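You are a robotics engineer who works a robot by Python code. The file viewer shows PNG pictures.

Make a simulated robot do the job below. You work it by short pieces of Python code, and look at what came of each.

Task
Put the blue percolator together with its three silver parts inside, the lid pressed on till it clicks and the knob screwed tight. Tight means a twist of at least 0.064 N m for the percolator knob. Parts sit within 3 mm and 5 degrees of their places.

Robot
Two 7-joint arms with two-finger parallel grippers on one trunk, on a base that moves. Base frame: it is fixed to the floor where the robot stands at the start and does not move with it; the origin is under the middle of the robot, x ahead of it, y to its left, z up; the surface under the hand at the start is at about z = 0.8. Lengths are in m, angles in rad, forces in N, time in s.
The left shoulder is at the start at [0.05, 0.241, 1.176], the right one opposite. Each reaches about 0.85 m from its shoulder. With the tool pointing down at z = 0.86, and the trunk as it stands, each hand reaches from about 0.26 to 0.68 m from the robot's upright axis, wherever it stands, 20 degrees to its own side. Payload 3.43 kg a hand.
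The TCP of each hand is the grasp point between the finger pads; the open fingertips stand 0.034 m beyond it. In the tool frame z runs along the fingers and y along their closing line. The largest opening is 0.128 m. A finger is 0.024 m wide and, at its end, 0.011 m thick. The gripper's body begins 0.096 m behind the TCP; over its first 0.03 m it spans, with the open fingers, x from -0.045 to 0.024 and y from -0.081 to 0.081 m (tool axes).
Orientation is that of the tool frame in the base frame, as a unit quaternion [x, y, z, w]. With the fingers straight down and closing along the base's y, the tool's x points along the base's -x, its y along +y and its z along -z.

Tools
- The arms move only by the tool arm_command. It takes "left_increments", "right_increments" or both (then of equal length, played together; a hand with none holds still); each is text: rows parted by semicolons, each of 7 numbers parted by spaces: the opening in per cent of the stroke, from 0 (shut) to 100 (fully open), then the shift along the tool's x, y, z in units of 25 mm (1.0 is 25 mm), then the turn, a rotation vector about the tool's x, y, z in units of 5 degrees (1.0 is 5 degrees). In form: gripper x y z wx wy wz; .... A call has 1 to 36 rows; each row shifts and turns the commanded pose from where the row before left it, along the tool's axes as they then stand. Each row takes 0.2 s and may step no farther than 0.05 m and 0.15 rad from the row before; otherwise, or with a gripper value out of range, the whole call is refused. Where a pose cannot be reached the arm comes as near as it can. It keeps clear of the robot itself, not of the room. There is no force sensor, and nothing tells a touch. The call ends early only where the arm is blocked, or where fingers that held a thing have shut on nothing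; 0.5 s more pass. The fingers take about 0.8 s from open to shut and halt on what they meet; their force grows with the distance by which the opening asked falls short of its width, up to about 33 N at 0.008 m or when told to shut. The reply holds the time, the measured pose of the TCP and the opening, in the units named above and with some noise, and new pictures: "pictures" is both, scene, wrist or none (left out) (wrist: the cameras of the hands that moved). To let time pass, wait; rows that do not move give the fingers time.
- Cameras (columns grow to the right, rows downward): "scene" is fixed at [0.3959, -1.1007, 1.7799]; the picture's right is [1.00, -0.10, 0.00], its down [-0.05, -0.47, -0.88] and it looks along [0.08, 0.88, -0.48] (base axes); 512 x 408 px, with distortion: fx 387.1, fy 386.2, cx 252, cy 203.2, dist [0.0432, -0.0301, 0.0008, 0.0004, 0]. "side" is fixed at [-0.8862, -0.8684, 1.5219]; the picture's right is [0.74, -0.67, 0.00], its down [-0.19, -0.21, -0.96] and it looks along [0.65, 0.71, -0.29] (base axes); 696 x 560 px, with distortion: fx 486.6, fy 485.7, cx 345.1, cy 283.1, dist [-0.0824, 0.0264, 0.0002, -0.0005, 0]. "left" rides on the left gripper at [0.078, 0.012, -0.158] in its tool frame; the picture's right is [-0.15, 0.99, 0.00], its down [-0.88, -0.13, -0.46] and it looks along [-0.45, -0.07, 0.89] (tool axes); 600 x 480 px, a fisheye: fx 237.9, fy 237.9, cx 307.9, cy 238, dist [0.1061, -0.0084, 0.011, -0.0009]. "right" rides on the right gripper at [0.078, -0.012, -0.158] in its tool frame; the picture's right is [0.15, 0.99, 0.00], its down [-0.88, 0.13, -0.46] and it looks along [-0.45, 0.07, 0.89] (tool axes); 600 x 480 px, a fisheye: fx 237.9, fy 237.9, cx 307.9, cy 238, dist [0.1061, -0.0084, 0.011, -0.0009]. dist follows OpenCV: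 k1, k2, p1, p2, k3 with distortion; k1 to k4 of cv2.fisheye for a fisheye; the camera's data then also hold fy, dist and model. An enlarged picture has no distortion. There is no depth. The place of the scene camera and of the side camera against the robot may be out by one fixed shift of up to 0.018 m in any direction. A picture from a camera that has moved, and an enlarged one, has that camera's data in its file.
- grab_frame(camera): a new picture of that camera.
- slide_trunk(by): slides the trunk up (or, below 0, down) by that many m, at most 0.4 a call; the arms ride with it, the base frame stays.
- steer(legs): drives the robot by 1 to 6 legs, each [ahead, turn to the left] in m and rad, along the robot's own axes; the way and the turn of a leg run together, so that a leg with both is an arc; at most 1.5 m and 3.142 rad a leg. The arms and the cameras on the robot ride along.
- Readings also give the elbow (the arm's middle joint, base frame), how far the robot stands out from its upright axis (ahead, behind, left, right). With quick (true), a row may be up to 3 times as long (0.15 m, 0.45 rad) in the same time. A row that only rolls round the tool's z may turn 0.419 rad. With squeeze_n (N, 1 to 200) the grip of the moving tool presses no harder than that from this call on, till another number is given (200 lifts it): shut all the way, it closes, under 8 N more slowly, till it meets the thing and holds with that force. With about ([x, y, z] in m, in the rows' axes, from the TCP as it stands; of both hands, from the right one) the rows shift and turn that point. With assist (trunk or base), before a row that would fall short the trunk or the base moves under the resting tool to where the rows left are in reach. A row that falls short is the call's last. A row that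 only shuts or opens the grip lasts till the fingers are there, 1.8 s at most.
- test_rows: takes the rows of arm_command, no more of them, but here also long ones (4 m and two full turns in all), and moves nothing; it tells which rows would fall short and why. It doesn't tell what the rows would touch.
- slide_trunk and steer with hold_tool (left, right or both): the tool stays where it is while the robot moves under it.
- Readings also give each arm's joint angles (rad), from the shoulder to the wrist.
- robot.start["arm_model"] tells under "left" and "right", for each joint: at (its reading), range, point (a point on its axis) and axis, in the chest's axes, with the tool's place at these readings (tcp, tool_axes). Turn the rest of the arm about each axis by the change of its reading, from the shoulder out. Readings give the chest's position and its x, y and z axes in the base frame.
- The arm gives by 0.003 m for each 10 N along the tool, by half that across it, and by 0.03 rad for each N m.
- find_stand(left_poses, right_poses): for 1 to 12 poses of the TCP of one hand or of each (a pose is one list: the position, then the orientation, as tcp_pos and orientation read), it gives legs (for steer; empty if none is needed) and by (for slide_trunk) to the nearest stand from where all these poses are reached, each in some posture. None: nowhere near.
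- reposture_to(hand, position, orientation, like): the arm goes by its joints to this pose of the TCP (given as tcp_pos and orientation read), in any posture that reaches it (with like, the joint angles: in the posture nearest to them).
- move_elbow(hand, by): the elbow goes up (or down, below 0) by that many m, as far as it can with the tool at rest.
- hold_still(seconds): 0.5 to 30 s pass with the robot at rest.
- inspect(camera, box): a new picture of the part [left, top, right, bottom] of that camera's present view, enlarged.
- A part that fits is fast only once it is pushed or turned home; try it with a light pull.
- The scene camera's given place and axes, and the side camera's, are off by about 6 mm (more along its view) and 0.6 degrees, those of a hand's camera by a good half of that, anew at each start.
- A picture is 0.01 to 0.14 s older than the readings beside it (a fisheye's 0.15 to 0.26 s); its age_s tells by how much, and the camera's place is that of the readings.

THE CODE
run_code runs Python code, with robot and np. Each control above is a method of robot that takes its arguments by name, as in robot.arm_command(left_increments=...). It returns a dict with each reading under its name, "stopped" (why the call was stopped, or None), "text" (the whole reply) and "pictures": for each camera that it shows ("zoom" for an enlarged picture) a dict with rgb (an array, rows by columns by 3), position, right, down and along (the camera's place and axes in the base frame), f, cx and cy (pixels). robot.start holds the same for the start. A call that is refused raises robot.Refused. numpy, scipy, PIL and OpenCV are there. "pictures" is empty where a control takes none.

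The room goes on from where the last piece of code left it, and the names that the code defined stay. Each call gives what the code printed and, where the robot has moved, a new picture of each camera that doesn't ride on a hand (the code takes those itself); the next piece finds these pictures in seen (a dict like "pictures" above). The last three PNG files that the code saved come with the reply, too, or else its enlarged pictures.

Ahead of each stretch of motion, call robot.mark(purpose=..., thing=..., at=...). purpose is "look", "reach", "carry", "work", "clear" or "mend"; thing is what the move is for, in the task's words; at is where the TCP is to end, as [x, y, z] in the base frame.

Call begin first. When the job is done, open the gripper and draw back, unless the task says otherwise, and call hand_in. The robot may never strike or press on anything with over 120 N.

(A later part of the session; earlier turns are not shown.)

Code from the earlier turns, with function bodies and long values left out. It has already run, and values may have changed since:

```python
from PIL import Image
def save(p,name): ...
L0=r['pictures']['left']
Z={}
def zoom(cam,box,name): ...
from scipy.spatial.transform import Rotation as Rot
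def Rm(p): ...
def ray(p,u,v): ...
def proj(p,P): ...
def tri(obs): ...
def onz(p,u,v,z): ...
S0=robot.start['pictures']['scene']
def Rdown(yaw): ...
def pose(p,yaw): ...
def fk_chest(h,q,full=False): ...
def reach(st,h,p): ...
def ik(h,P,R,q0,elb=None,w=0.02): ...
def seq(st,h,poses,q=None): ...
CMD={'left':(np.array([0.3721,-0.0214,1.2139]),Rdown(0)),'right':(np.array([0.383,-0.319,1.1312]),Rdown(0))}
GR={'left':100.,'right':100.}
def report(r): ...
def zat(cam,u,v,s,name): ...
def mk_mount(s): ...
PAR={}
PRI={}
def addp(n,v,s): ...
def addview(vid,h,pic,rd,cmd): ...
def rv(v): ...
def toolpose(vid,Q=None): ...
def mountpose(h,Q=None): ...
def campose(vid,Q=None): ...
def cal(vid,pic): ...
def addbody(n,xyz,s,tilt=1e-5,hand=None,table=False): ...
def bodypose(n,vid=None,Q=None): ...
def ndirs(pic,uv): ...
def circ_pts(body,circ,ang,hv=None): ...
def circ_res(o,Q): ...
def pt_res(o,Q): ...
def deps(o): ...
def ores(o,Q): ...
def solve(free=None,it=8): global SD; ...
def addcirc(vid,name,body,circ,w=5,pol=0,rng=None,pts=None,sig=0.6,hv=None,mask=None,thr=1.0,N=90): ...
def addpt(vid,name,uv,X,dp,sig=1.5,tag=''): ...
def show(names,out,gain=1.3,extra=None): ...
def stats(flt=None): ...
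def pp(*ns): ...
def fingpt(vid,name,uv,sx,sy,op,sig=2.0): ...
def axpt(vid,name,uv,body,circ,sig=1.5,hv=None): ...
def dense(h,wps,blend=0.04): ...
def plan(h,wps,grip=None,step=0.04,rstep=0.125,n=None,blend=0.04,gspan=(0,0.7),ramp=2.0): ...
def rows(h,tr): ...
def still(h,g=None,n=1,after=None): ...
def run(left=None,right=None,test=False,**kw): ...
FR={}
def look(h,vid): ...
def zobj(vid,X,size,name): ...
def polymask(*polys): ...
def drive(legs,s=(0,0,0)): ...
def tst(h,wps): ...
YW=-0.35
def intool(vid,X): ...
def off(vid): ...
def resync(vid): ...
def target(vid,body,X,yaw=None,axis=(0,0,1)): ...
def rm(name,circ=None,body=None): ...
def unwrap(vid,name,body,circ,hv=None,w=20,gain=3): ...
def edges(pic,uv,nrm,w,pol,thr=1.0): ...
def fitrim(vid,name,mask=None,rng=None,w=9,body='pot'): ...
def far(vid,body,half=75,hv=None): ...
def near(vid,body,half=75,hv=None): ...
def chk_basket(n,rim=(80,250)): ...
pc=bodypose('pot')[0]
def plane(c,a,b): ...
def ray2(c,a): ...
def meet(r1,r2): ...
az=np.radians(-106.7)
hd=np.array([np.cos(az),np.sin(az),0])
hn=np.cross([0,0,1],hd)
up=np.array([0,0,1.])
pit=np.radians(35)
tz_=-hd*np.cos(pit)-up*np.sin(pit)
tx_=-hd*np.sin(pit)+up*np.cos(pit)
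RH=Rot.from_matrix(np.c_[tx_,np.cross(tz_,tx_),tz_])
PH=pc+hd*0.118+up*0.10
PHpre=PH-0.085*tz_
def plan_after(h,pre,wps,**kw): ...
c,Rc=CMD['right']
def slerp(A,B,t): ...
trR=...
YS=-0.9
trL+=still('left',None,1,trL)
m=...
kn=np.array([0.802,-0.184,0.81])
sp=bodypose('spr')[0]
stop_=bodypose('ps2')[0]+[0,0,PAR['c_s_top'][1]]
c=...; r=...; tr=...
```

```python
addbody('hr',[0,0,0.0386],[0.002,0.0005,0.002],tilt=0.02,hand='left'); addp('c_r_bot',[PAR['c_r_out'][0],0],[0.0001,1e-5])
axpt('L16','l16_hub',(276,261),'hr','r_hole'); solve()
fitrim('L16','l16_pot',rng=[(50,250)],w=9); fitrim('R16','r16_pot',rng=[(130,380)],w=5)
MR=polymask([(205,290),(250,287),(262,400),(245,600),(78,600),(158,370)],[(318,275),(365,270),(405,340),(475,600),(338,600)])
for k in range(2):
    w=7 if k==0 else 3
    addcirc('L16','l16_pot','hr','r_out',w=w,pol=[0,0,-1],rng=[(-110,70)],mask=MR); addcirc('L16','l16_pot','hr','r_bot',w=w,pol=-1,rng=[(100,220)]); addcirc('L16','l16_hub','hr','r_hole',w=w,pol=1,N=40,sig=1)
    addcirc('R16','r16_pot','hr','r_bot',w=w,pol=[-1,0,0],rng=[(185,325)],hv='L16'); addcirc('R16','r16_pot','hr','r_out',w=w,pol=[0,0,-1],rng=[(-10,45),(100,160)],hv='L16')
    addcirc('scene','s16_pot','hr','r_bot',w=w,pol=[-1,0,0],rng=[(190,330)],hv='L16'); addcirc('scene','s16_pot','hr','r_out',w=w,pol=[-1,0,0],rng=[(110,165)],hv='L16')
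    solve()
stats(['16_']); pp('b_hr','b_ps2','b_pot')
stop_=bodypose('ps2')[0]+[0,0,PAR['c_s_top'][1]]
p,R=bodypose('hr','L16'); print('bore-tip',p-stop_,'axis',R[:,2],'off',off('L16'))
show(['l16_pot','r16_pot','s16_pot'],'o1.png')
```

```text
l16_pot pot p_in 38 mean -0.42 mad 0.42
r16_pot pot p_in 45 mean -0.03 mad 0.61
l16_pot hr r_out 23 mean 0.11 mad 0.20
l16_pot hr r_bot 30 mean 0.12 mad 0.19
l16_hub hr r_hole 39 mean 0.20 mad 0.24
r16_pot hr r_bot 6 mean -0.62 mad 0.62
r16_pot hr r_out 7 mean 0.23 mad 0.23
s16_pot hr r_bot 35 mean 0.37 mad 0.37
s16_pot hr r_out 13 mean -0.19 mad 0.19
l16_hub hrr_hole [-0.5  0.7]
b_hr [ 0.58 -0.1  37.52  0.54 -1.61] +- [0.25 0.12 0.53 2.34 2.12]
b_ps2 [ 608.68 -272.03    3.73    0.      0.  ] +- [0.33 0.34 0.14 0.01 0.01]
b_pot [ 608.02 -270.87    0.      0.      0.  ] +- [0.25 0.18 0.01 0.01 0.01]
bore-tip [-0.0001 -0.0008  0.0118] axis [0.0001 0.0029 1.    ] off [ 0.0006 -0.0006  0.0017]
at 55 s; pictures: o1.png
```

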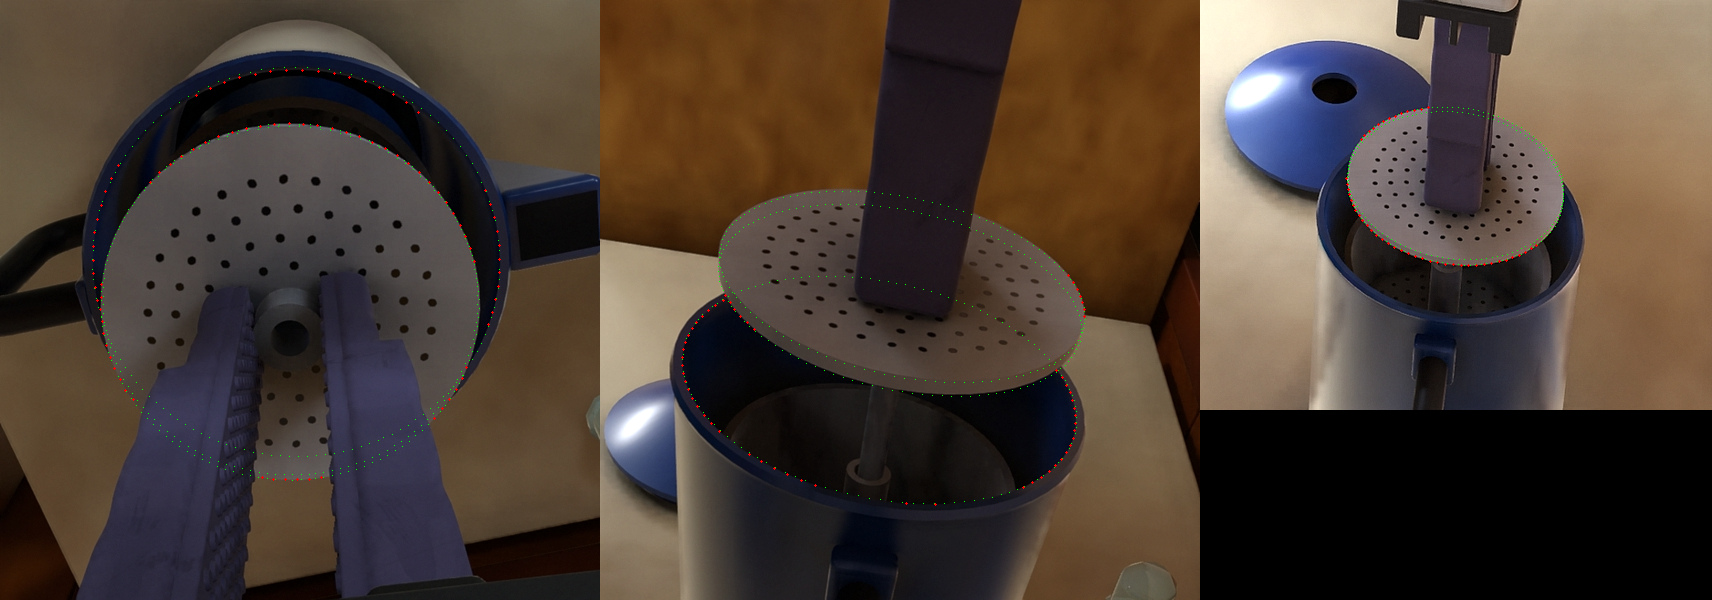

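```python
rm('r16_pot'); solve(); fitrim('R16','r16_pot',rng=[(140,370)],w=5)
for k in range(3):
    w=6 if k==0 else 3
    addcirc('R16','r16_pot','hr','r_bot',w=w,pol=[-1,0,0],rng=[(185,325)],hv='L16'); addcirc('R16','r16_pot','hr','r_out',w=w,pol=[0,0,-1],rng=[(-10,45),(100,160)],hv='L16')
    addcirc('L16','l16_pot','pot','p_in',w=2,pol=[1,0,0],rng=[(50,250)],thr=2)
    solve()
stats(['16_']); pp('b_hr','b_ps2','b_pot','v_R16','v_L16')
stop_=bodypose('ps2')[0]+[0,0,PAR['c_s_top'][1]]
p,R=bodypose('hr','L16'); print('bore-tip',p-stop_,'axis',R[:,2],'off',off('L16'))
show(['l16_pot','r16_pot','s16_pot'],'o1.png')
```

```text
l16_pot hr r_out 23 mean 0.09 mad 0.13
l16_pot hr r_bot 30 mean -0.02 mad 0.14
l16_hub hr r_hole 39 mean 0.23 mad 0.25
s16_pot hr r_bot 35 mean 0.55 mad 0.55
s16_pot hr r_out 13 mean -0.27 mad 0.27
r16_pot pot p_in 44 mean 0.10 mad 0.59
r16_pot hr r_bot 30 mean -0.23 mad 0.24
r16_pot hr r_out 26 mean 0.20 mad 0.24
l16_pot pot p_in 27 mean -0.17 mad 0.20
l16_hub hrr_hole [-0.6  0.6]
b_hr [ 0.68 -0.1  37.36  0.71 -0.46] +- [0.25 0.12 0.53 2.15 1.91]
b_ps2 [ 608.7  -271.97    3.72    0.      0.  ] +- [0.33 0.34 0.14 0.01 0.01]
b_pot [ 608.02 -270.88    0.      0.      0.  ] +- [0.25 0.18 0.01 0.01 0.01]
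v_R16 [ 0.25 -0.29 -0.78 -0.69 -0.52 -0.39] +- [0.33 0.4  0.34 1.23 1.24 1.38]
v_L16 [ 0.05 -0.43  1.01  0.67 -0.13 -0.05] +- [0.2  0.2  0.26 1.37 1.34 1.5 ]
bore-tip [-0.0001 -0.0009  0.012 ] axis [0.0001 0.0025 1.    ] off [ 0.0006 -0.0007  0.0017]
at 55 s; pictures: o1.png
```

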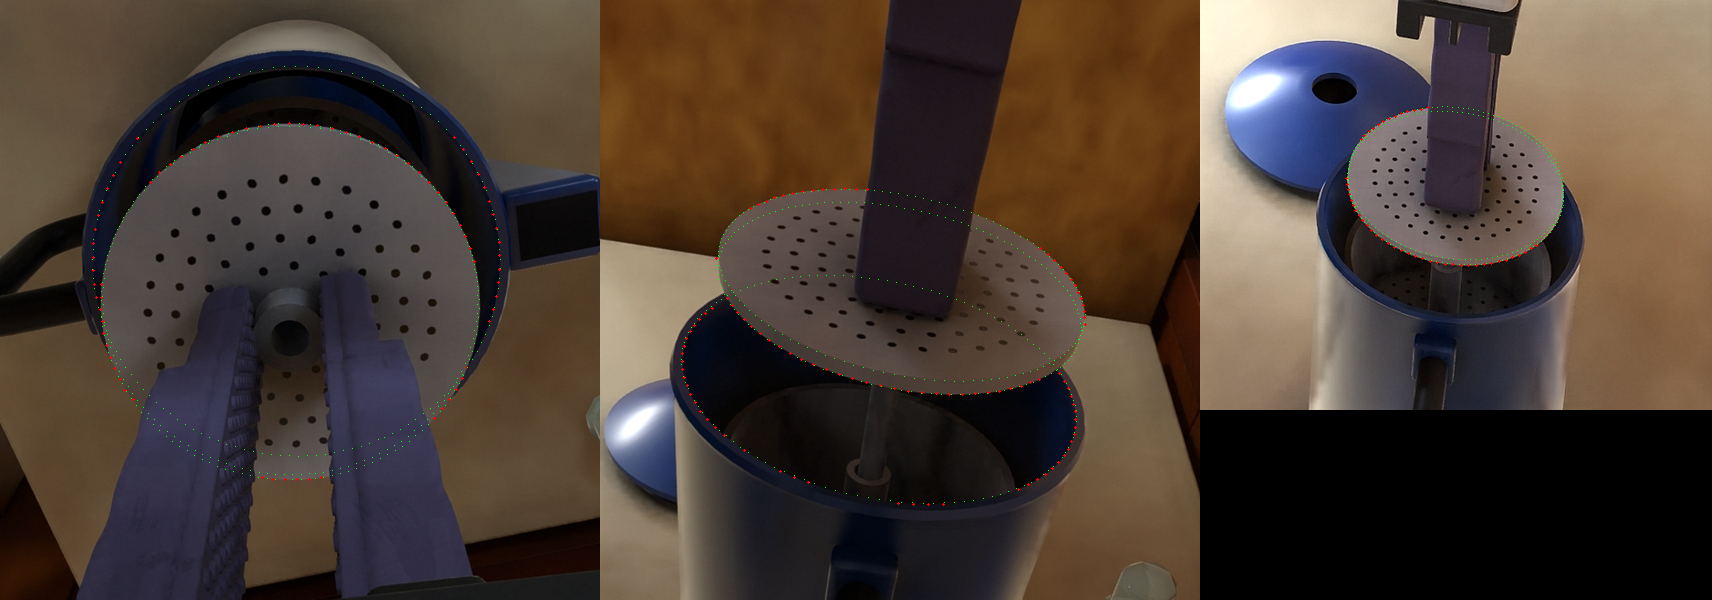

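```python
rm('r16_pot'); solve()
for k in range(2):
    addcirc('R15','r16_pot','pot','p_in',w=2,pol=[1,0,0],rng=[(140,370)],thr=2)
    addcirc('R15','r16_pot','hr','r_bot',w=5,pol=[-1,0,0],rng=[(185,325)],hv='L16'); addcirc('R15','r16_pot','hr','r_out',w=5,pol=[0,0,-1],rng=[(-10,45),(100,160)],hv='L16')
    addcirc('L16','l16_pot','pot','p_in',w=2.5,pol=[1,0,0],rng=[(50,250)],thr=2); addcirc('scene','s16_pot','pot','p_in',w=2,pol=[1,0,0],rng=[(160,360)])
    solve()
stats(['16_']); pp('b_hr','b_ps2','b_pot','v_L16')
stop_=bodypose('ps2')[0]+[0,0,PAR['c_s_top'][1]]
p,R=bodypose('hr','L16'); print('bore-tip',p-stop_,'axis',R[:,2],'off',off('L16'))
Image.fromarray(np.vstack([unwrap('L16','l16_pot','pot','p_in'),unwrap('R15','r16_pot','pot','p_in'),unwrap('R15','r15_pot','pot','p_in')])).save('o1.png')
```

```text
l16_pot hr r_out 23 mean 0.08 mad 0.14
l16_pot hr r_bot 30 mean -0.06 mad 0.13
l16_hub hr r_hole 39 mean 0.17 mad 0.21
s16_pot hr r_bot 35 mean 0.77 mad 0.77
s16_pot hr r_out 13 mean -0.52 mad 0.52
r16_pot pot p_in 44 mean -0.08 mad 0.16
r16_pot hr r_bot 30 mean -0.32 mad 0.32
r16_pot hr r_out 25 mean 0.53 mad 0.55
l16_pot pot p_in 26 mean -0.16 mad 0.21
s16_pot pot p_in 37 mean -0.18 mad 0.28
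l16_hub hrr_hole [-0.7  0.7]
b_hr [ 0.65 -0.12 37.47  0.12 -0.39] +- [0.26 0.12 0.57 2.13 1.8 ]
b_ps2 [ 608.93 -271.62    3.64    0.      0.  ] +- [0.34 0.33 0.14 0.01 0.01]
b_pot [ 608.08 -270.93    0.      0.      0.  ] +- [0.26 0.18 0.01 0.01 0.01]
v_L16 [ 0.07 -0.53  1.18  1.2  -0.35 -0.06] +- [0.2  0.2  0.26 1.37 1.32 1.5 ]
bore-tip [-0.0002 -0.0014  0.0128] axis [-0.0002  0.0014  1.    ] off [ 0.0007 -0.0008  0.0019]
at 55 s; pictures: o1.png
```

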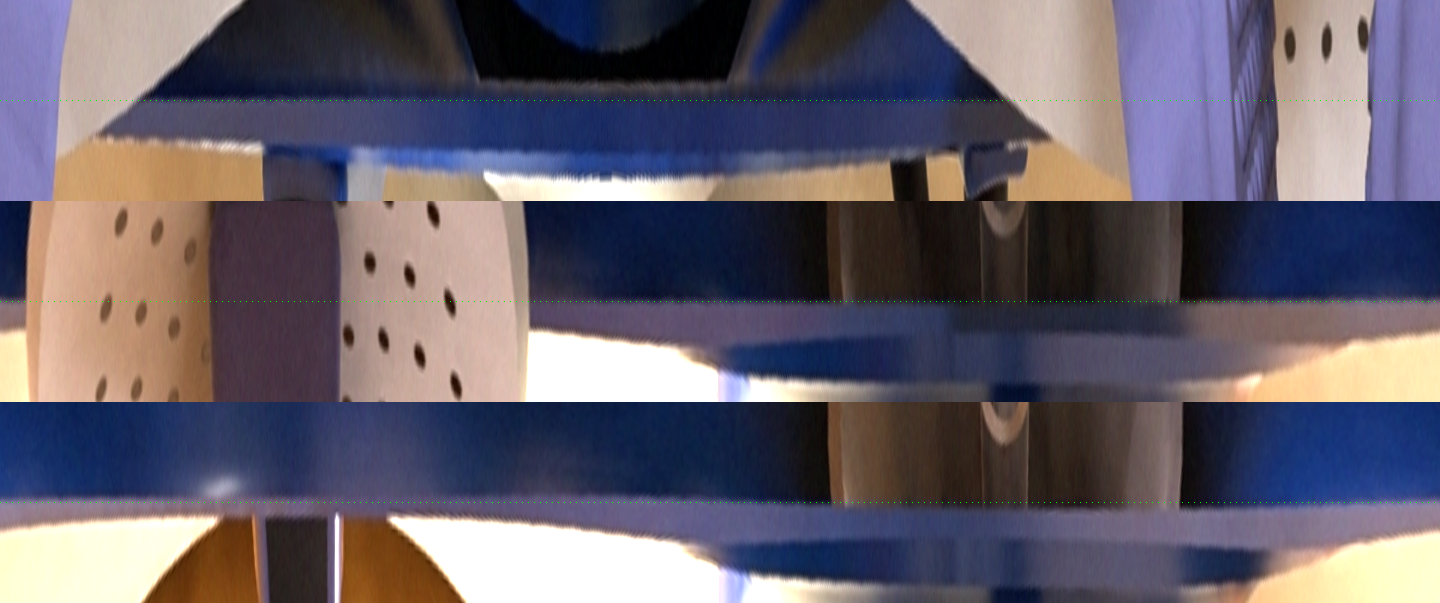

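```python
rm('r16_pot'); solve()
stop_=bodypose('ps2')[0]+[0,0,PAR['c_s_top'][1]]
p,R=bodypose('hr','L16'); print('bore-tip',p-stop_)
resync('L16')
p1,R1_=target('L16','hr',stop_)
tr=[(p1+[0,0,dz],R1_,0.) for dz in (0.008,0.004,0.001,-0.002,-0.005,-0.005)]
r=run(left=tr)
look('left','L17'); zat('left',308,215,160,'l17_pot'); zat('left',308,228,70,'l17_hub'); zobj('scene',stop_,0.15,'s17_pot')
for k in range(2):
    w=9 if k==0 else 3
    addcirc('scene','s17_pot','hr','r_bot',w=w,pol=[-1,0,0],rng=[(190,330)],hv='L17'); addcirc('scene','s17_pot','hr','r_out',w=w,pol=[-1,0,0],rng=[(110,165)],hv='L17'); solve()
fitrim('L17','l17_pot',rng=[(30,280)],w=6)
stats(['17_']); p,R=bodypose('hr','L17'); print('bore-tip',p-stop_,'axis',R[:,2],'off',off('L17'))
show(['l17_pot','l17_hub','s17_pot'],'o1.png',gain=1.8)
```

```text
bore-tip [-0.     -0.0006  0.0114]
t 56.4 stopped None chest [0.1838, -0.1264, 1.175] base [0.1815, -0.1293, -0.349]
  left [ 0.6081 -0.2717  1.0068] err mm [-1.3  0.6 -0.3] rot mrad [-2.1 -1.9 -3.8] grip 0.0168 q [1.868, 0.223, -1.737, 1.543, 1.864, -1.482, 1.279] elbow [0.6084, 0.0306, 1.2623]
  right [ 0.5521 -0.4504  0.9469] err mm [-2.1  0.3 -0.1] rot mrad [-2.3  6.5 -3. ] grip 0.0283 q [1.386, 1.091, -1.613, 1.628, -0.693, 1.056, -1.445] elbow [0.2077, -0.6733, 1.1462]
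s17_pot hr r_bot 33 mean 0.11 mad 0.16
s17_pot hr r_out 13 mean -0.14 mad 0.14
l17_pot pot p_in 57 mean -1.02 mad 1.15
bore-tip [-0.001   0.0006 -0.0056] axis [-0.0039  0.0038  1.    ] off [-0.0011  0.0008 -0.0003]
at 56 s; pictures: scene, side, l17_hub.png, s17_pot.png, o1.png
```

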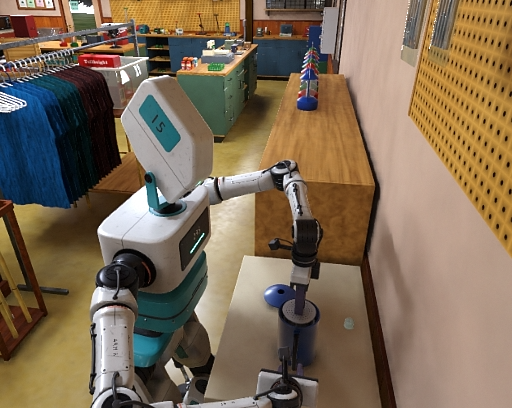

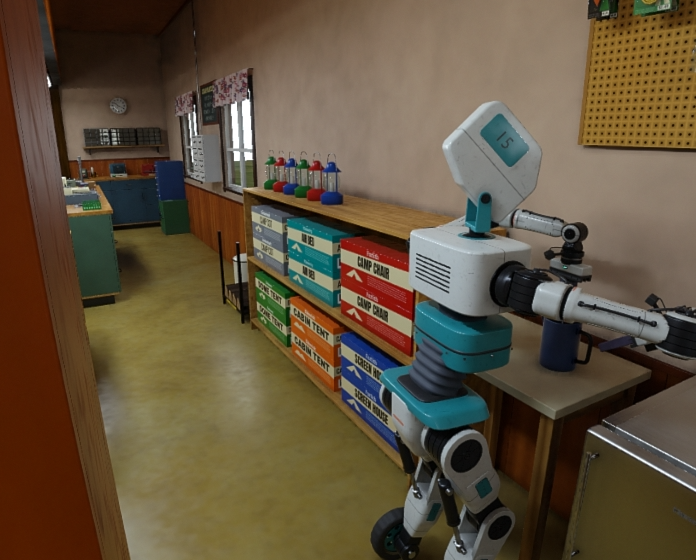

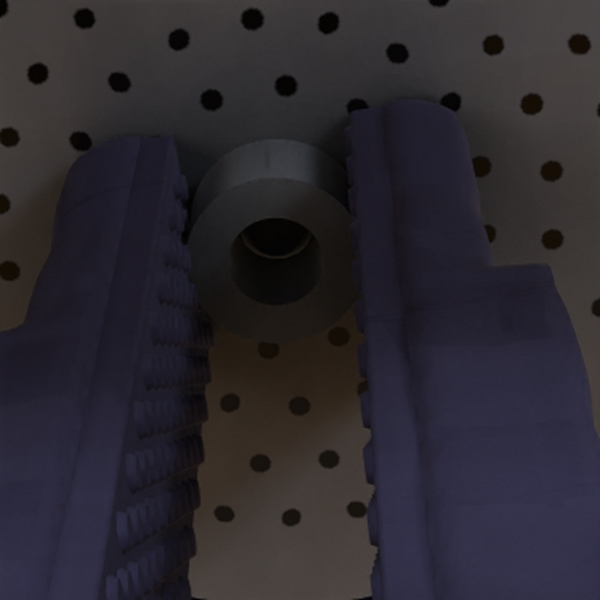

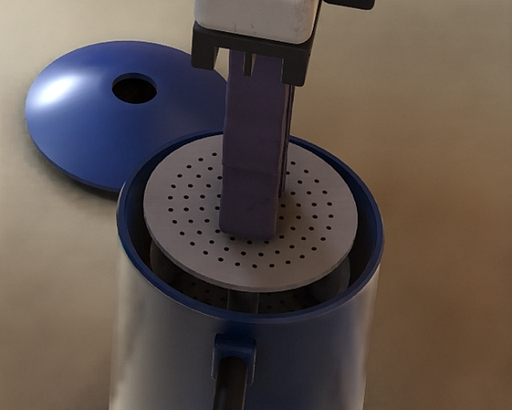

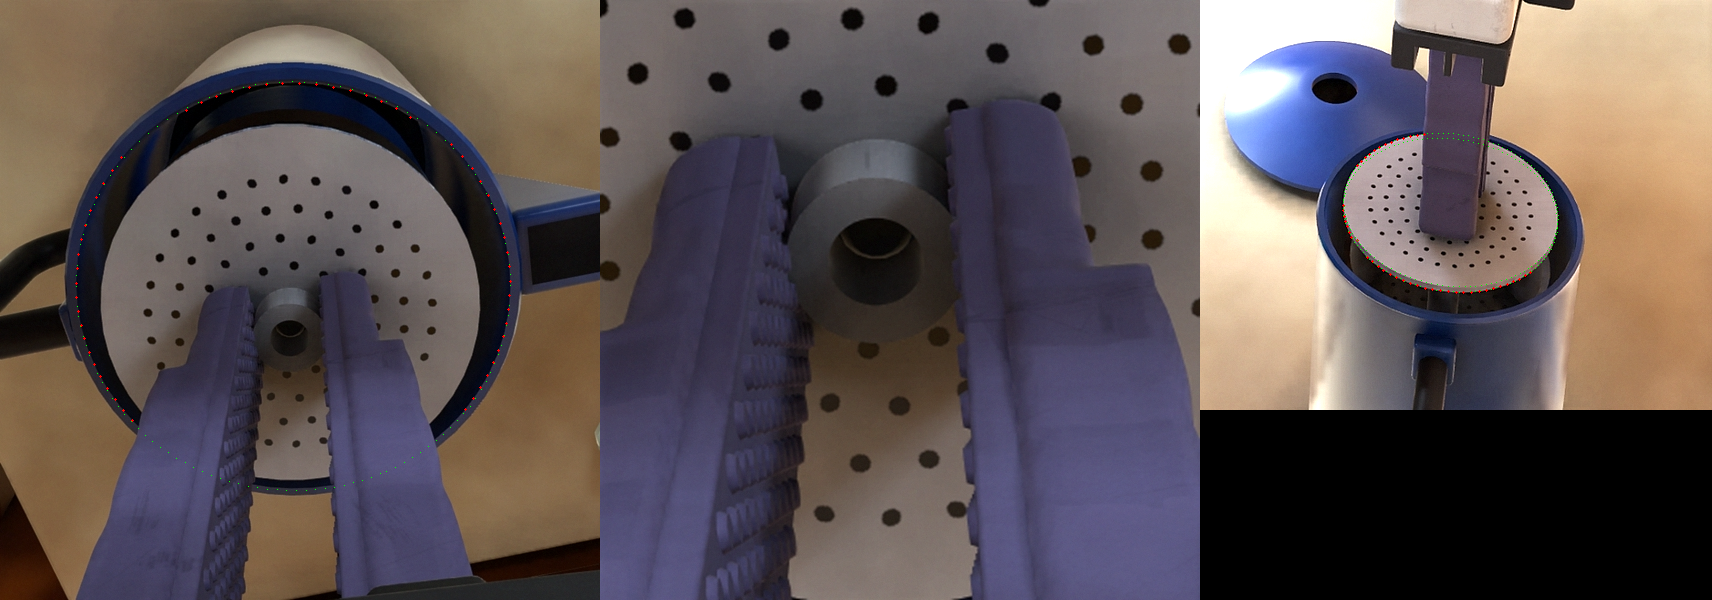

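```python
rm('l17_pot'); solve()
c,Rc=CMD['left']; zb=bodypose('ps2')[0][2]+PAR['c_s_col'][1]+PAR['c_b_out'][1]
p,R=bodypose('hr','L17'); dz=zb+0.0002-p[2]; print(dz)
tr=plan('left',[(c+[0.0002,0,dz],None)],step=0.008)
r=run(left=tr+still('left',None,1,tr))
look('left','L18'); zat('left',308,222,185,'l18_pot'); zat('left',308,228,70,'l18_hub'); zobj('scene',stop_,0.15,'s18_pot')
show(['l18_pot','l18_hub','s18_pot'],'o1.png',gain=1.8)
RC=Rot.from_euler('z',-0.3496); CC=np.array([0.1846,-0.1262,1.176])
def fkw(h,q):
    p,R,pts,axs=fk_chest(h,q,True); return RC.apply(p)+CC,RC*Rot.from_matrix(R),RC.apply(pts)+CC,RC.apply(axs)
def track(h,q,wps,n=40):
    q=np.array(q,float)
    for P_,R_ in wps:
        p0,R0_,_,_=fkw(h,q)
        for t in np.linspace(0,1,n+1)[1:].tolist()+[1,1]:
            p,R,pts,axs=fkw(h,q); J=np.r_[np.cross(axs,p-pts).T,axs.T]
            e=np.r_[p0+(np.array(P_)-p0)*t-p,(slerp(R0_,R_,t)*R.inv()).as_rotvec()]; q+=np.linalg.pinv(J)@e
    return q,fkw(h,q)[2][3]
print('check',track('left',[2.089,0.168,-1.618,1.319,2.061,-1.738,1.18],[([0.608,-0.271,0.965],Rdown(YW))]),'was 1.82 .22 -1.803 / 1.2486')
print('check',track('left',[1.82,0.22,-1.803,1.564,1.822,-1.398,1.292],[([0.608,-0.271,1.07],Rdown(YW)),([0.625,-0.035,1.085],Rdown(YW))]),'was 2.084 .97 -1.689 / 1.267')
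q=r['left_joint angles']; ld=bodypose('lid')[0]
print('to lid',track('left',q,[([0.608,-0.271,1.04],Rdown(YW)),([ld[0],ld[1],1.0],Rdown(YW)),([ld[0],ld[1],0.835],Rdown(YW))]))
print('cabinet',tri([(cal('scene',S0),256,179),(cal('L0',L0),514,283)]))
```

```text
-0.030195538072043893
t 57.9 stopped None chest [0.1835, -0.1263, 1.1749] base [0.1815, -0.1293, -0.349]
  left [ 0.6074 -0.2722  0.9765] err mm [-2.2  0.1 -0.4] rot mrad [-2.1 -1.9 -3.8] grip 0.0168 q [1.833, 0.22, -1.782, 1.557, 1.833, -1.424, 1.288] elbow [0.6081, 0.0262, 1.2489]
  right [ 0.5519 -0.4503  0.9472] err mm [-2.3  0.4  0.2] rot mrad [-2.3  6.5 -3. ] grip 0.0283 q [1.386, 1.091, -1.613, 1.628, -0.693, 1.056, -1.445] elbow [0.2077, -0.6733, 1.1462]
check (array([ 1.8237,  0.217 , -1.8084,  1.5648,  1.8226, -1.3959,  1.2957]), array([0.6108, 0.0259, 1.2483])) was 1.82 .22 -1.803 / 1.2486
check (array([ 2.0837,  0.9616, -1.6936,  2.0022,  1.9623, -1.7197,  1.0517]), array([0.557 , 0.2532, 1.2689])) was 2.084 .97 -1.689 / 1.267
to lid (array([ 1.6352,  0.9816, -2.0309,  2.1608,  1.3666, -1.2151,  1.2073]), array([0.575 , 0.2519, 1.1792]))
cabinet (array([0.5364, 0.2848, 1.1344]), [0.0014, 0.0014])
at 58 s; pictures: scene, side, l18_hub.png, s18_pot.png, o1.png
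```

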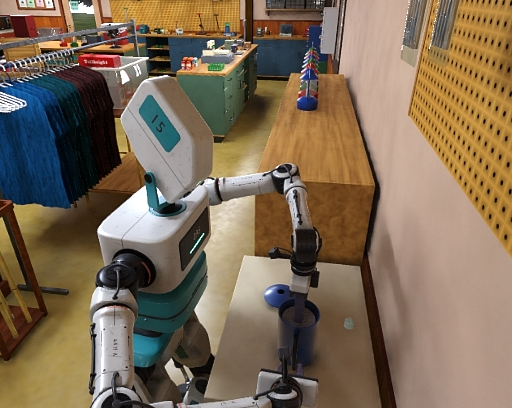

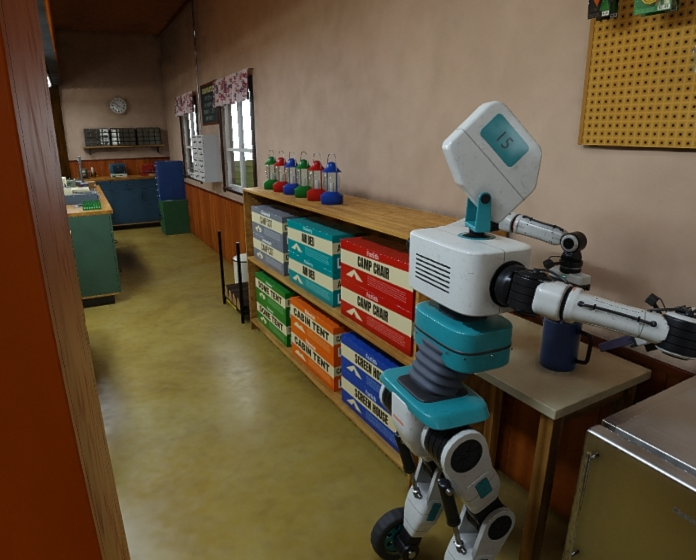

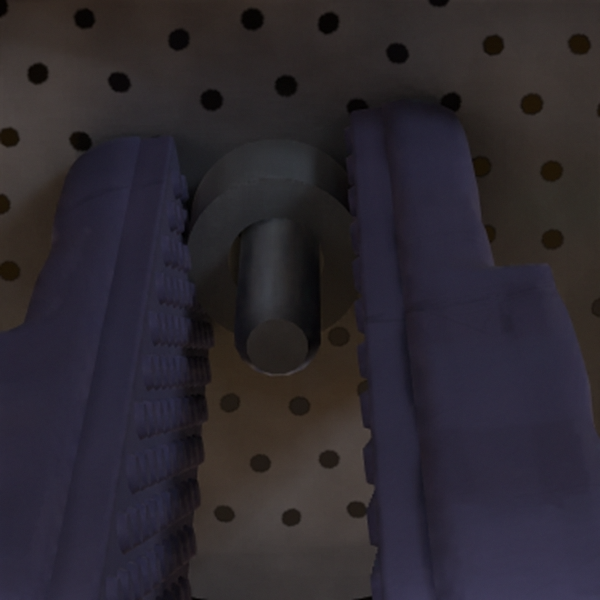

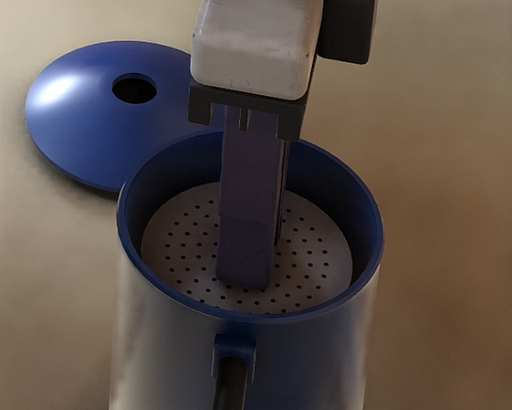

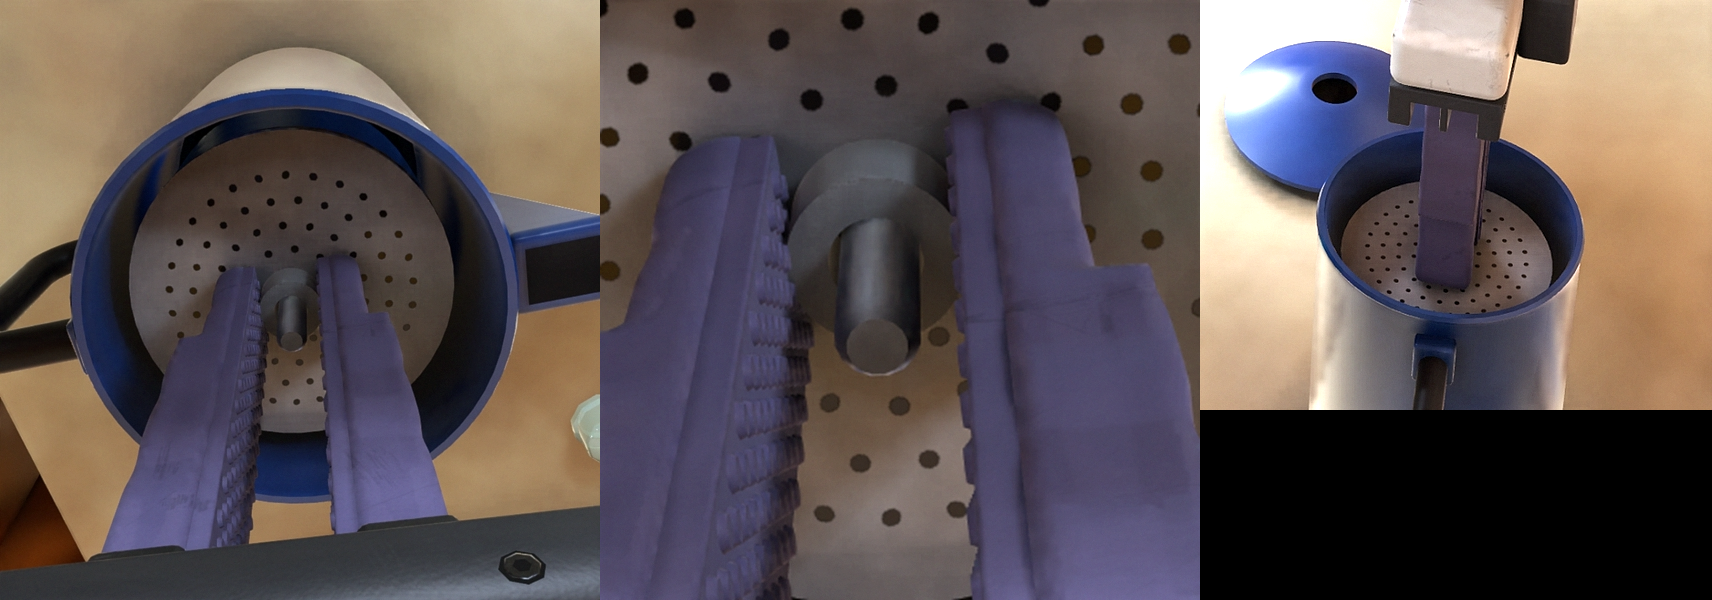

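```python
m=polymask([(215,267),(255,265),(268,400),(250,550),(100,560),(178,338)],[(317,258),(358,255),(392,315),(450,520),(333,535)])
addcirc('L18','l18_pot','pot','p_out',w=7,pol=[1,0,0],mask=m,rng=[(-85,45)],thr=5); solve()
for k in range(2):
    addcirc('L18','l18_pot','pot','p_in',w=3,pol=[1,0,0],mask=m,rng=[(-90,50)],thr=2)
    addcirc('scene','s18_pot','hr','r_out',w=5,pol=[-1,0,0],rng=[(-30,40),(110,190)],hv='L18'); solve()
addbody('ps3',PAR['b_ps'][:3],[0.003,0.003,0.0002],table=True); axpt('L18','l18_hub',(277.5,346.5),'ps3','s_top'); solve()
stats(['18_']); pc=bodypose('pot')[0]
p,R=bodypose('hr','L18'); print('spreader-pot',p-pc,'axis',R[:,2],'stem',bodypose('ps3')[0]-pc,'off',off('L18'))
def swivel(h,q,zt):
    q=np.array(q,float); P_,R_,_,_=fkw(h,q)
    for _ in range(200):
        p,R,pts,axs=fkw(h,q); J=np.r_[np.cross(axs,p-pts).T,axs.T]; je=np.cross(axs,pts[3]-pts)[:,2]; je[3:]=0
        q+=np.linalg.solve(np.r_[J,je[None]],np.r_[P_-p,(R_*R.inv()).as_rotvec(),np.clip(zt-pts[3][2],-0.003,0.003)])
    return q
def cabdist(h,q):
    pts=fkw(h,q)[2]; S=np.r_[np.linspace(pts[1],pts[3],15),np.linspace(pts[3],pts[5],15)]-[0.5364,0.2848,1.1344]
    a=np.c_[-(S@[0.971,-0.239,0]),-(S@[0.239,0.971,0]),S[:,2]]; return np.linalg.norm(np.clip(a,0,None),axis=1).min()
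q0=np.array(r['left_joint angles'])
print('at stem earlier',cabdist('left',[1.717,0.836,-1.723,1.482,1.67,-1.541,0.635]))
qa,_=track('left',q0,[([0.608,-0.25,1.04],Rdown(YW))]); qb,_=track('left',qa,[([ld[0],ld[1],0.98],Rdown(YW))])
for zt in [1.27,1.30,1.32]:
    qs=swivel('left',qb,zt); qd,el=track('left',qs,[([ld[0],ld[1],0.835],Rdown(YW))]); print(zt,qs,'low',qd,el,cabdist('left',qd))
    qk,el=track('left',qd,[([0.6,-0.03,1.03],Rdown(YW)),([0.608,-0.271,1.0],Rdown(YW))]); print('   pot',qk,el)
    qk,el=track('left',qk,[([0.8,-0.184,1.03],Rdown(YW)),([0.8,-0.184,0.84],Rdown(YW))]); print('   knob',qk,el)
qs=swivel('left',qb,1.30)
for s in np.linspace(0,1,7):
    p,R,pts,_=fkw('left',qa+(qs-qa)*s); print(p,R.as_matrix()[:,2])
```

```text
l18_pot pot p_out 14 mean 0.01 mad 0.04
l18_pot pot p_in 15 mean 0.06 mad 0.07
s18_pot hr r_out 36 mean 0.01 mad 0.08
l18_hub ps3s_top [-0.   0.1]
spreader-pot [-0.0005 -0.0009  0.1404] axis [-0.0016  0.0017  1.    ] stem [-0.0009 -0.0002  0.0037] off [-0.0014  0.0004 -0.    ]
at stem earlier 0.09118356085917376
1.27 [ 2.1605  0.9922 -2.0975  2.2181  1.811  -1.3739  1.1179] low [ 1.8334  0.9051 -2.2709  2.1609  1.4269 -1.0742  1.2345] [0.5822 0.235  1.2164] 0.09017993967691341
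   pot [ 1.9998  0.1862 -1.9249  1.5488  2.0106 -1.3346  1.2331] [0.5935 0.0229 1.2979]
   knob [ 1.5966  0.2569 -2.0486  0.9284  1.8874 -1.2148  0.6076] [0.6213 0.0368 1.1747]
1.3 [ 2.3133  0.9298 -2.2804  2.2181  1.8697 -1.2674  1.0875] low [ 1.9606  0.8231 -2.4341  2.1609  1.478  -0.9553  1.2511] [0.5859 0.2167 1.2457] 0.12171460522048536
   pot [ 2.0879  0.1483 -2.0395  1.5488  2.121  -1.2486  1.1848] [0.5806 0.0161 1.3211]
   knob [ 1.6437  0.2296 -2.1686  0.9284  2.0032 -1.1636  0.586 ] [0.62   0.0297 1.1871]
1.32 [ 2.4005  0.8781 -2.3889  2.2181  1.9138 -1.1944  1.0618] low [ 2.0309  0.7593 -2.5301  2.1609  1.5147 -0.8724  1.2589] [0.5872 0.202  1.2648] 0.143149208980674
   pot [ 2.1383  0.1208 -2.1064  1.5488  2.1911 -1.1995  1.1503] [0.5717 0.011  1.334 ]
   knob [ 1.6701  0.2107 -2.2395  0.9284  2.0745 -1.1342  0.5697] [0.6188 0.0249 1.1941]
[ 0.608 -0.25   1.04 ] [-0.  0. -1.]
[ 0.6268 -0.208   1.0332] [ 0.0437  0.0219 -0.9988]
[ 0.6379 -0.1654  1.0254] [ 0.0678  0.0396 -0.9969]
[ 0.6407 -0.124   1.0161] [ 0.0735  0.0493 -0.9961]
[ 0.6349 -0.086   1.0053] [ 0.0625  0.0477 -0.9969]
[ 0.6206 -0.0533  0.993 ] [ 0.0372  0.0319 -0.9988]
[ 0.5984 -0.0277  0.98  ] [-0. -0. -1.]
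at 58 s; pictures: none, as the robot has not moved
```

```python
YL=-1.1
c,Rc=CMD['left']
robot.mark(purpose='clear',thing='silver spreader plate',at=[float(c[0]),float(c[1]),1.04])
r=run(left=plan_after('left',still('left',25),[([c[0],c[1],1.04],None)],step=0.03,ramp=1))
qa=np.array(r['left_joint angles']); ld=bodypose('lid')[0]
qb,_=track('left',qa,[([ld[0],ld[1],0.985],Rdown(YL))]); qs=swivel('left',qb,1.302)
for s in np.linspace(0,1,5): print(fkw('left',qa+(qs-qa)*s)[0])
robot.mark(purpose='reach',thing='lid',at=[float(ld[0]),float(ld[1]),0.836])
tp=np.array([ld[0],ld[1],0.985])
r=robot.reposture_to(hand='left',position=list(map(float,tp)),orientation=list(map(float,Rdown(YL).as_quat())),like=list(map(float,qs)))
CMD['left']=(tp,Rdown(YL)); report(r)
qd,el=track('left',r['left_joint angles'],[([ld[0],ld[1],0.835],Rdown(YL))]); print(qd,el,cabdist('left',qd))
if cabdist('left',qd)>0.1 and qd[2]>-2.52:
    tr=plan('left',[([ld[0],ld[1],0.858],None)],grip=100,step=0.032)
    r=run(left=tr+still('left',None,1,tr))
    look('left','L19'); look('right','R19')
    zat('left',306,205,190,'l19_lid'); zobj('scene',ld+[0,0,0.02],0.2,'s19_lid'); zobj('scene',stop_,0.15,'s19_pot'); zobj('R19',pc+[0,0,0.165],0.14,'r19_pot')
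    show(['l19_lid','s19_lid'],'o1.png',gain=1.6); show(['r19_pot','s19_pot'],'o2.png',gain=1.6)
```

```text
t 59.6 stopped None chest [0.1838, -0.1264, 1.1748] base [0.1815, -0.1293, -0.349]
  left [ 0.6084 -0.2711  1.04  ] err mm [-1.2  1.2  0. ] rot mrad [-2.1 -1.9 -3.8] grip 0.032 q [1.915, 0.222, -1.695, 1.513, 1.909, -1.543, 1.264] elbow [0.6023, 0.0306, 1.2755]
  right [ 0.5518 -0.4504  0.9471] err mm [-2.4  0.3  0.1] rot mrad [-2.3  6.5 -3. ] grip 0.0283 q [1.386, 1.093, -1.613, 1.63, -0.693, 1.056, -1.445] elbow [0.2077, -0.6733, 1.1462]
[ 0.6083 -0.2716  1.0407]
[ 0.638  -0.2026  1.0329]
[ 0.647  -0.1334  1.0213]
[ 0.6334 -0.0724  1.0049]
[ 0.5984 -0.0277  0.985 ]
t 61.6 stopped None chest [0.1847, -0.1267, 1.1745] base [0.1815, -0.1293, -0.349]
  left [ 0.599  -0.0264  0.986 ] err mm [0.6 1.3 1. ] rot mrad [ 0.4  4.5 -1.1] grip 0.032 q [2.318, 0.937, -2.264, 2.213, 1.885, -1.288, 0.328] elbow [0.5404, 0.2599, 1.2993]
  right [ 0.5518 -0.4504  0.9472] err mm [-2.4  0.3  0.2] rot mrad [-2.3  6.5 -3. ] grip 0.0283 q [1.388, 1.093, -1.613, 1.63, -0.693, 1.056, -1.443] elbow [0.2077, -0.6733, 1.1462]
[ 1.9547  0.8276 -2.4262  2.1607  1.4754 -0.9615  0.5003] [0.5857 0.2177 1.2442] 0.12008809470677895
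t 63.3 stopped None chest [0.1847, -0.1268, 1.1747] base [0.1815, -0.1293, -0.349]
  left [ 0.5986 -0.0268  0.8567] err mm [ 0.2  0.9 -1.3] rot mrad [-1.7  1.  -2.8] grip 0.1278 q [1.845, 0.953, -2.194, 2.187, 1.47, -1.154, 0.454] elbow [0.5763, 0.2472, 1.2164]
  right [ 0.5518 -0.4505  0.9471] err mm [-2.4  0.2  0.1] rot mrad [-2.3  6.5 -3. ] grip 0.0283 q [1.388, 1.093, -1.613, 1.63, -0.693, 1.056, -1.443] elbow [0.2077, -0.6733, 1.1462]
at 63 s; pictures: scene, side, r19_pot.png, o1.png, o2.png
```

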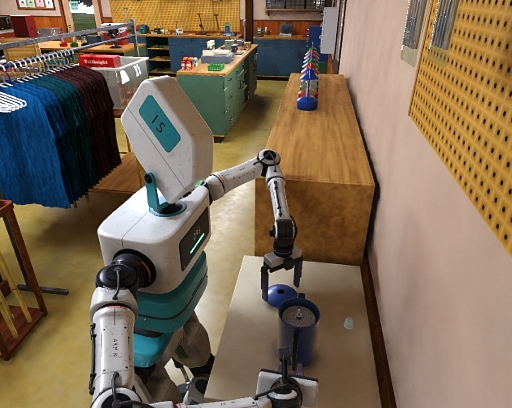

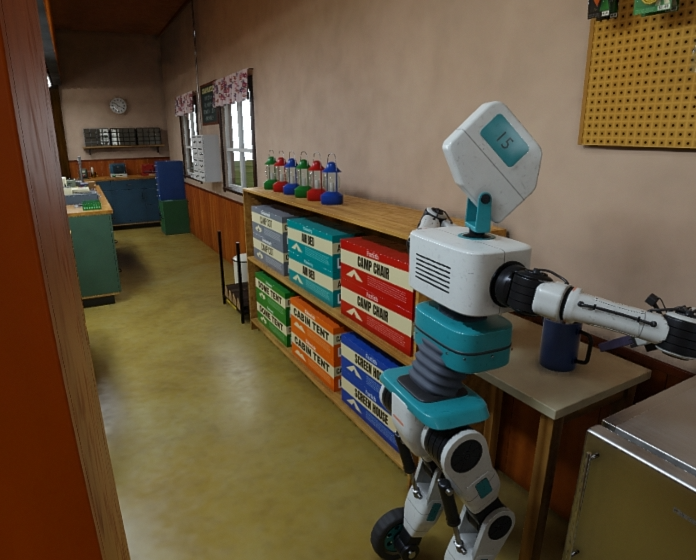

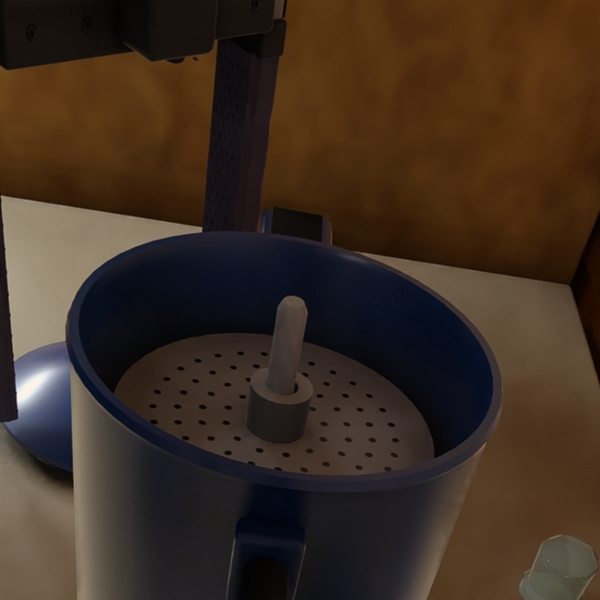

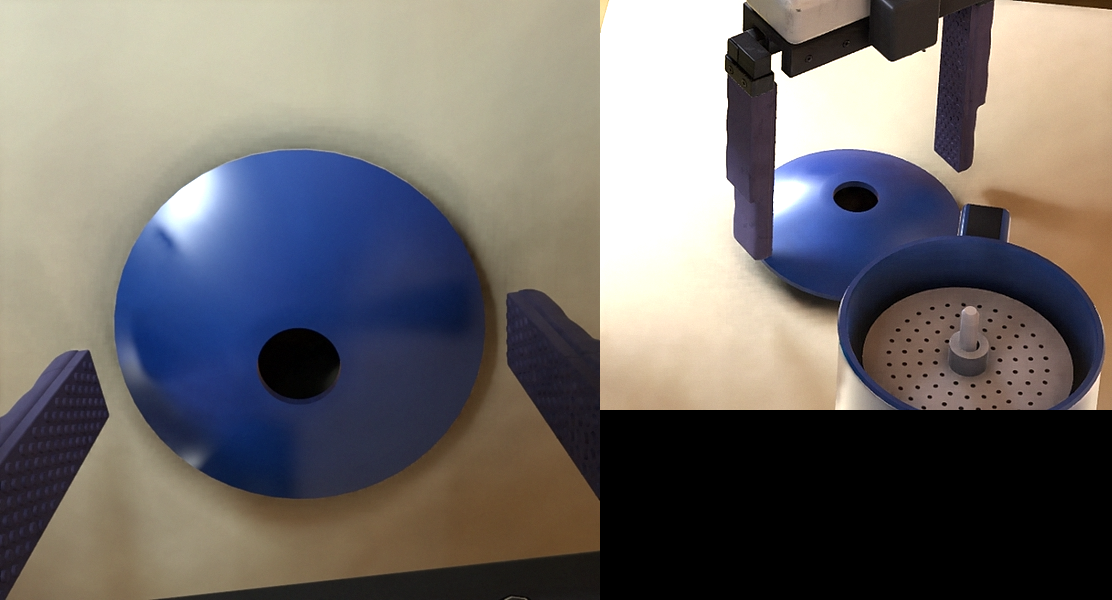

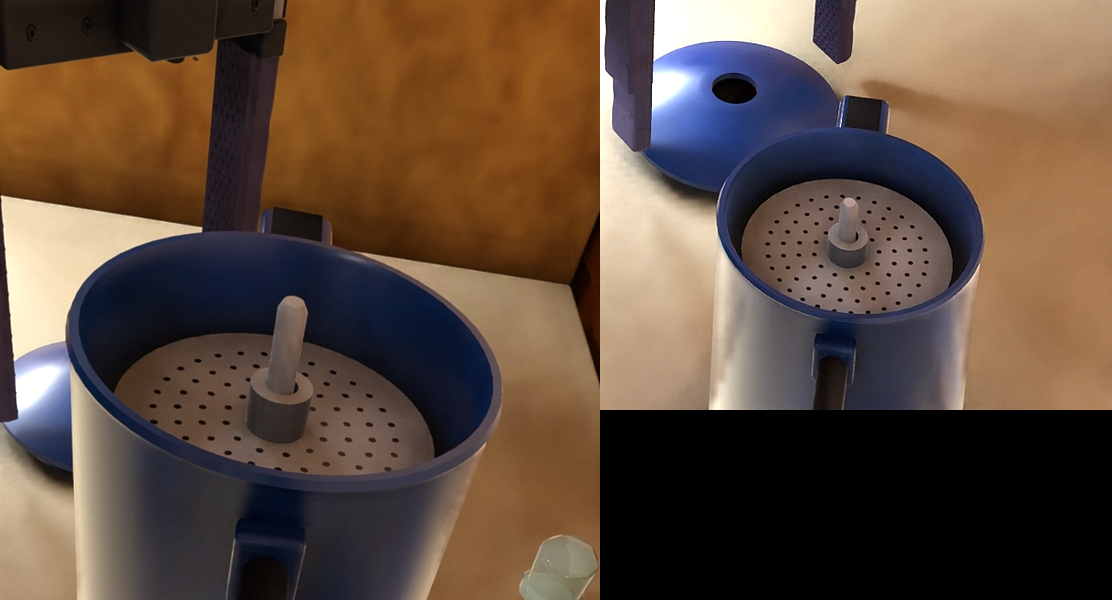

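```python
addp('c_l_low',[PAR['c_l_out'][0],0.007],[0.0001,0.002])
for k in range(2):
    addcirc('L19','l19_lid','lid','l_out',w=6 if k==0 else 3,pol=[1,0,-0.5],rng=far('L19','lid',100)); addcirc('L19','l19_lid','lid','l_hole',w=4,pol=[0,0,1],rng=near('L19','lid',70),N=50); solve()
addcirc('side','d_lid','lid','l_low',w=2.5,pol=[0,0,-1],rng=near('side','lid',60)); solve()
fitrim('R19','r19_pot',w=5)
addbody('pr',list(PAR['b_pot'][:2])+[0.140],[0.003,0.003,0.002],tilt=0.02,table=True); addbody('ps4',PAR['b_ps3'][:3],[0.003,0.003,0.0002],table=True)
axpt('R19','r19_pot',(292.5,301),'ps4','s_top'); axpt('scene','s19_pot',(249.5,202),'ps4','s_top')
for k in range(2):
    addcirc('R19','r19_pot','pr','r_out',w=7 if k==0 else 3,pol=[-1,0,0],rng=far('R19','pr',70)); addcirc('scene','s19_pot','pr','r_out',w=4,pol=[-1,0,0],rng=far('scene','pr',90)); solve()
stats(['19_','d_lid']); pp('b_pr','b_ps4','b_pot','c_l_low','c_l_out','c_l_hole','tz'); print(intool('L19',bodypose('lid')[0]),off('L19'))
q=r['left_joint angles']; print(cabdist('left',q), fkw('left',q)[3][3]); qd,el=track('left',q,[([ld[0],ld[1],0.836],Rdown(YL))]); print(el,cabdist('left',qd))
zat('scene',265,168,85,'s19_elbow')
```

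```text
l19_lid lid l_out 50 mean -0.00 mad 0.10
l19_lid lid l_hole 20 mean -0.03 mad 0.09
d_lid lid l_low 29 mean -0.05 mad 0.10
r19_pot pot p_in 52 mean -0.04 mad 0.07
r19_pot pr r_out 33 mean -0.02 mad 0.04
s19_pot pr r_out 45 mean -0.00 mad 0.04
r19_pot ps4s_top [0.5 0.1]
s19_pot ps4s_top [-0.9 -0.2]
b_pr [ 607.91 -270.76  140.4     1.71    0.99] +- [0.3  0.47 0.39 7.22 5.28]
b_ps4 [ 606.96 -271.15    3.72    0.      0.  ] +- [0.46 0.74 0.2  0.01 0.01]
b_pot [ 608.03 -270.95    0.      0.      0.  ] +- [0.23 0.17 0.01 0.01 0.01]
c_l_low [61.61  6.96] +- [0.1  0.19]
c_l_out [61.55 10.23] +- [0.11 0.3 ]
c_l_hole [12.89 28.39] +- [0.09 0.26]
tz [798.91] +- [0.49]
[-0.0016 -0.0004  0.0583] [-0.0004  0.0015 -0.0008]
0.08696395236238397 [-0.1079  0.3991 -0.9105]
[0.5805 0.2399 1.2079] 0.08054236814579942
at 63 s; pictures: s19_elbow.png
```

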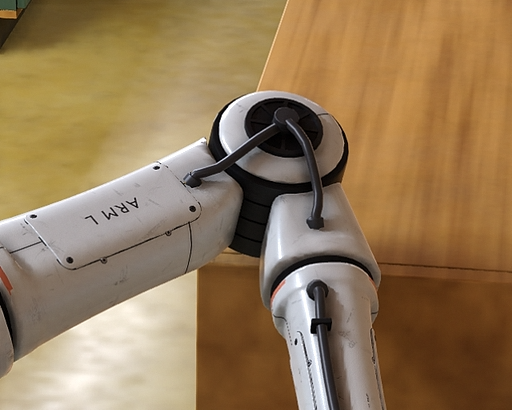

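```python
resync('L19'); ld=bodypose('lid')[0]; pc=bodypose('pot')[0]
tr=plan('left',[(ld+[0,0,0.052],Rdown(YL)),(ld+[0,0,0.0375],None)],step=0.008,blend=0.002)
r=run(left=tr+still('left',None,1,tr))
look('left','L20'); zat('left',306,215,190,'l20_lid')
for k in range(2):
    addcirc('L20','l20_lid','lid','l_out',w=6 if k==0 else 3,pol=[1,0,-0.5],rng=far('L20','lid',65)); addcirc('L20','l20_lid','lid','l_hole',w=5,pol=[0,0,1],rng=near('L20','lid',70),N=50); solve()
it=intool('L20',bodypose('lid')[0]); print(it); stats(['20_'])
if abs(it[1])<0.002 and abs(it[2]-0.0375)<0.002:
    r=run(left=still('left',0))
    if 0.117<r['left_grip_width']<0.125:
        c=CMD['left'][0]
        robot.mark(purpose='carry',thing='lid',at=[float(pc[0]),float(pc[1]),0.995])
        tr=plan('left',[([c[0],c[1],0.89],None),([c[0],c[1]-0.04,1.04],None),([pc[0],pc[1],1.035],None),([pc[0],pc[1],1.012],None)],step=0.03,blend=[0.03,0.07,0.015],ramp=3)
        r=run(left=tr+still('left',None,1,tr))
        look('left','L21'); look('right','R21')
        zat('left',306,215,190,'l21_lid'); zobj('R21',pc+[0,0,0.17],0.14,'r21_pot'); zobj('scene',stop_,0.15,'s21_pot')
        show(['l20_lid','l21_lid'],'o1.png',gain=1.6); show(['r21_pot','s21_pot'],'o2.png',gain=1.8)
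```

```text
t 64.8 stopped None chest [0.1825, -0.1272, 1.1773] base [0.1816, -0.1292, -0.349]
  left [ 0.601  -0.0322  0.8398] err mm [ 2.7 -4.3  3.4] rot mrad [  5.4 -10.3   6.1] grip 0.1278 q [1.745, 0.937, -2.145, 2.155, 1.405, -1.157, 0.48] elbow [0.5801, 0.2434, 1.199]
  right [ 0.5521 -0.452   0.9478] err mm [-2.1 -1.3  0.8] rot mrad [ 0.8  5.3 -1.7] grip 0.0283 q [1.384, 1.091, -1.613, 1.628, -0.693, 1.054, -1.447] elbow [0.2077, -0.6733, 1.1462]
[ 0.0039 -0.0005  0.0401]
l20_lid lid l_out 33 mean -0.04 mad 0.15
l20_lid lid l_hole 20 mean 0.03 mad 0.04
at 65 s; pictures: scene, side, L20.png, l20_lid.png
```

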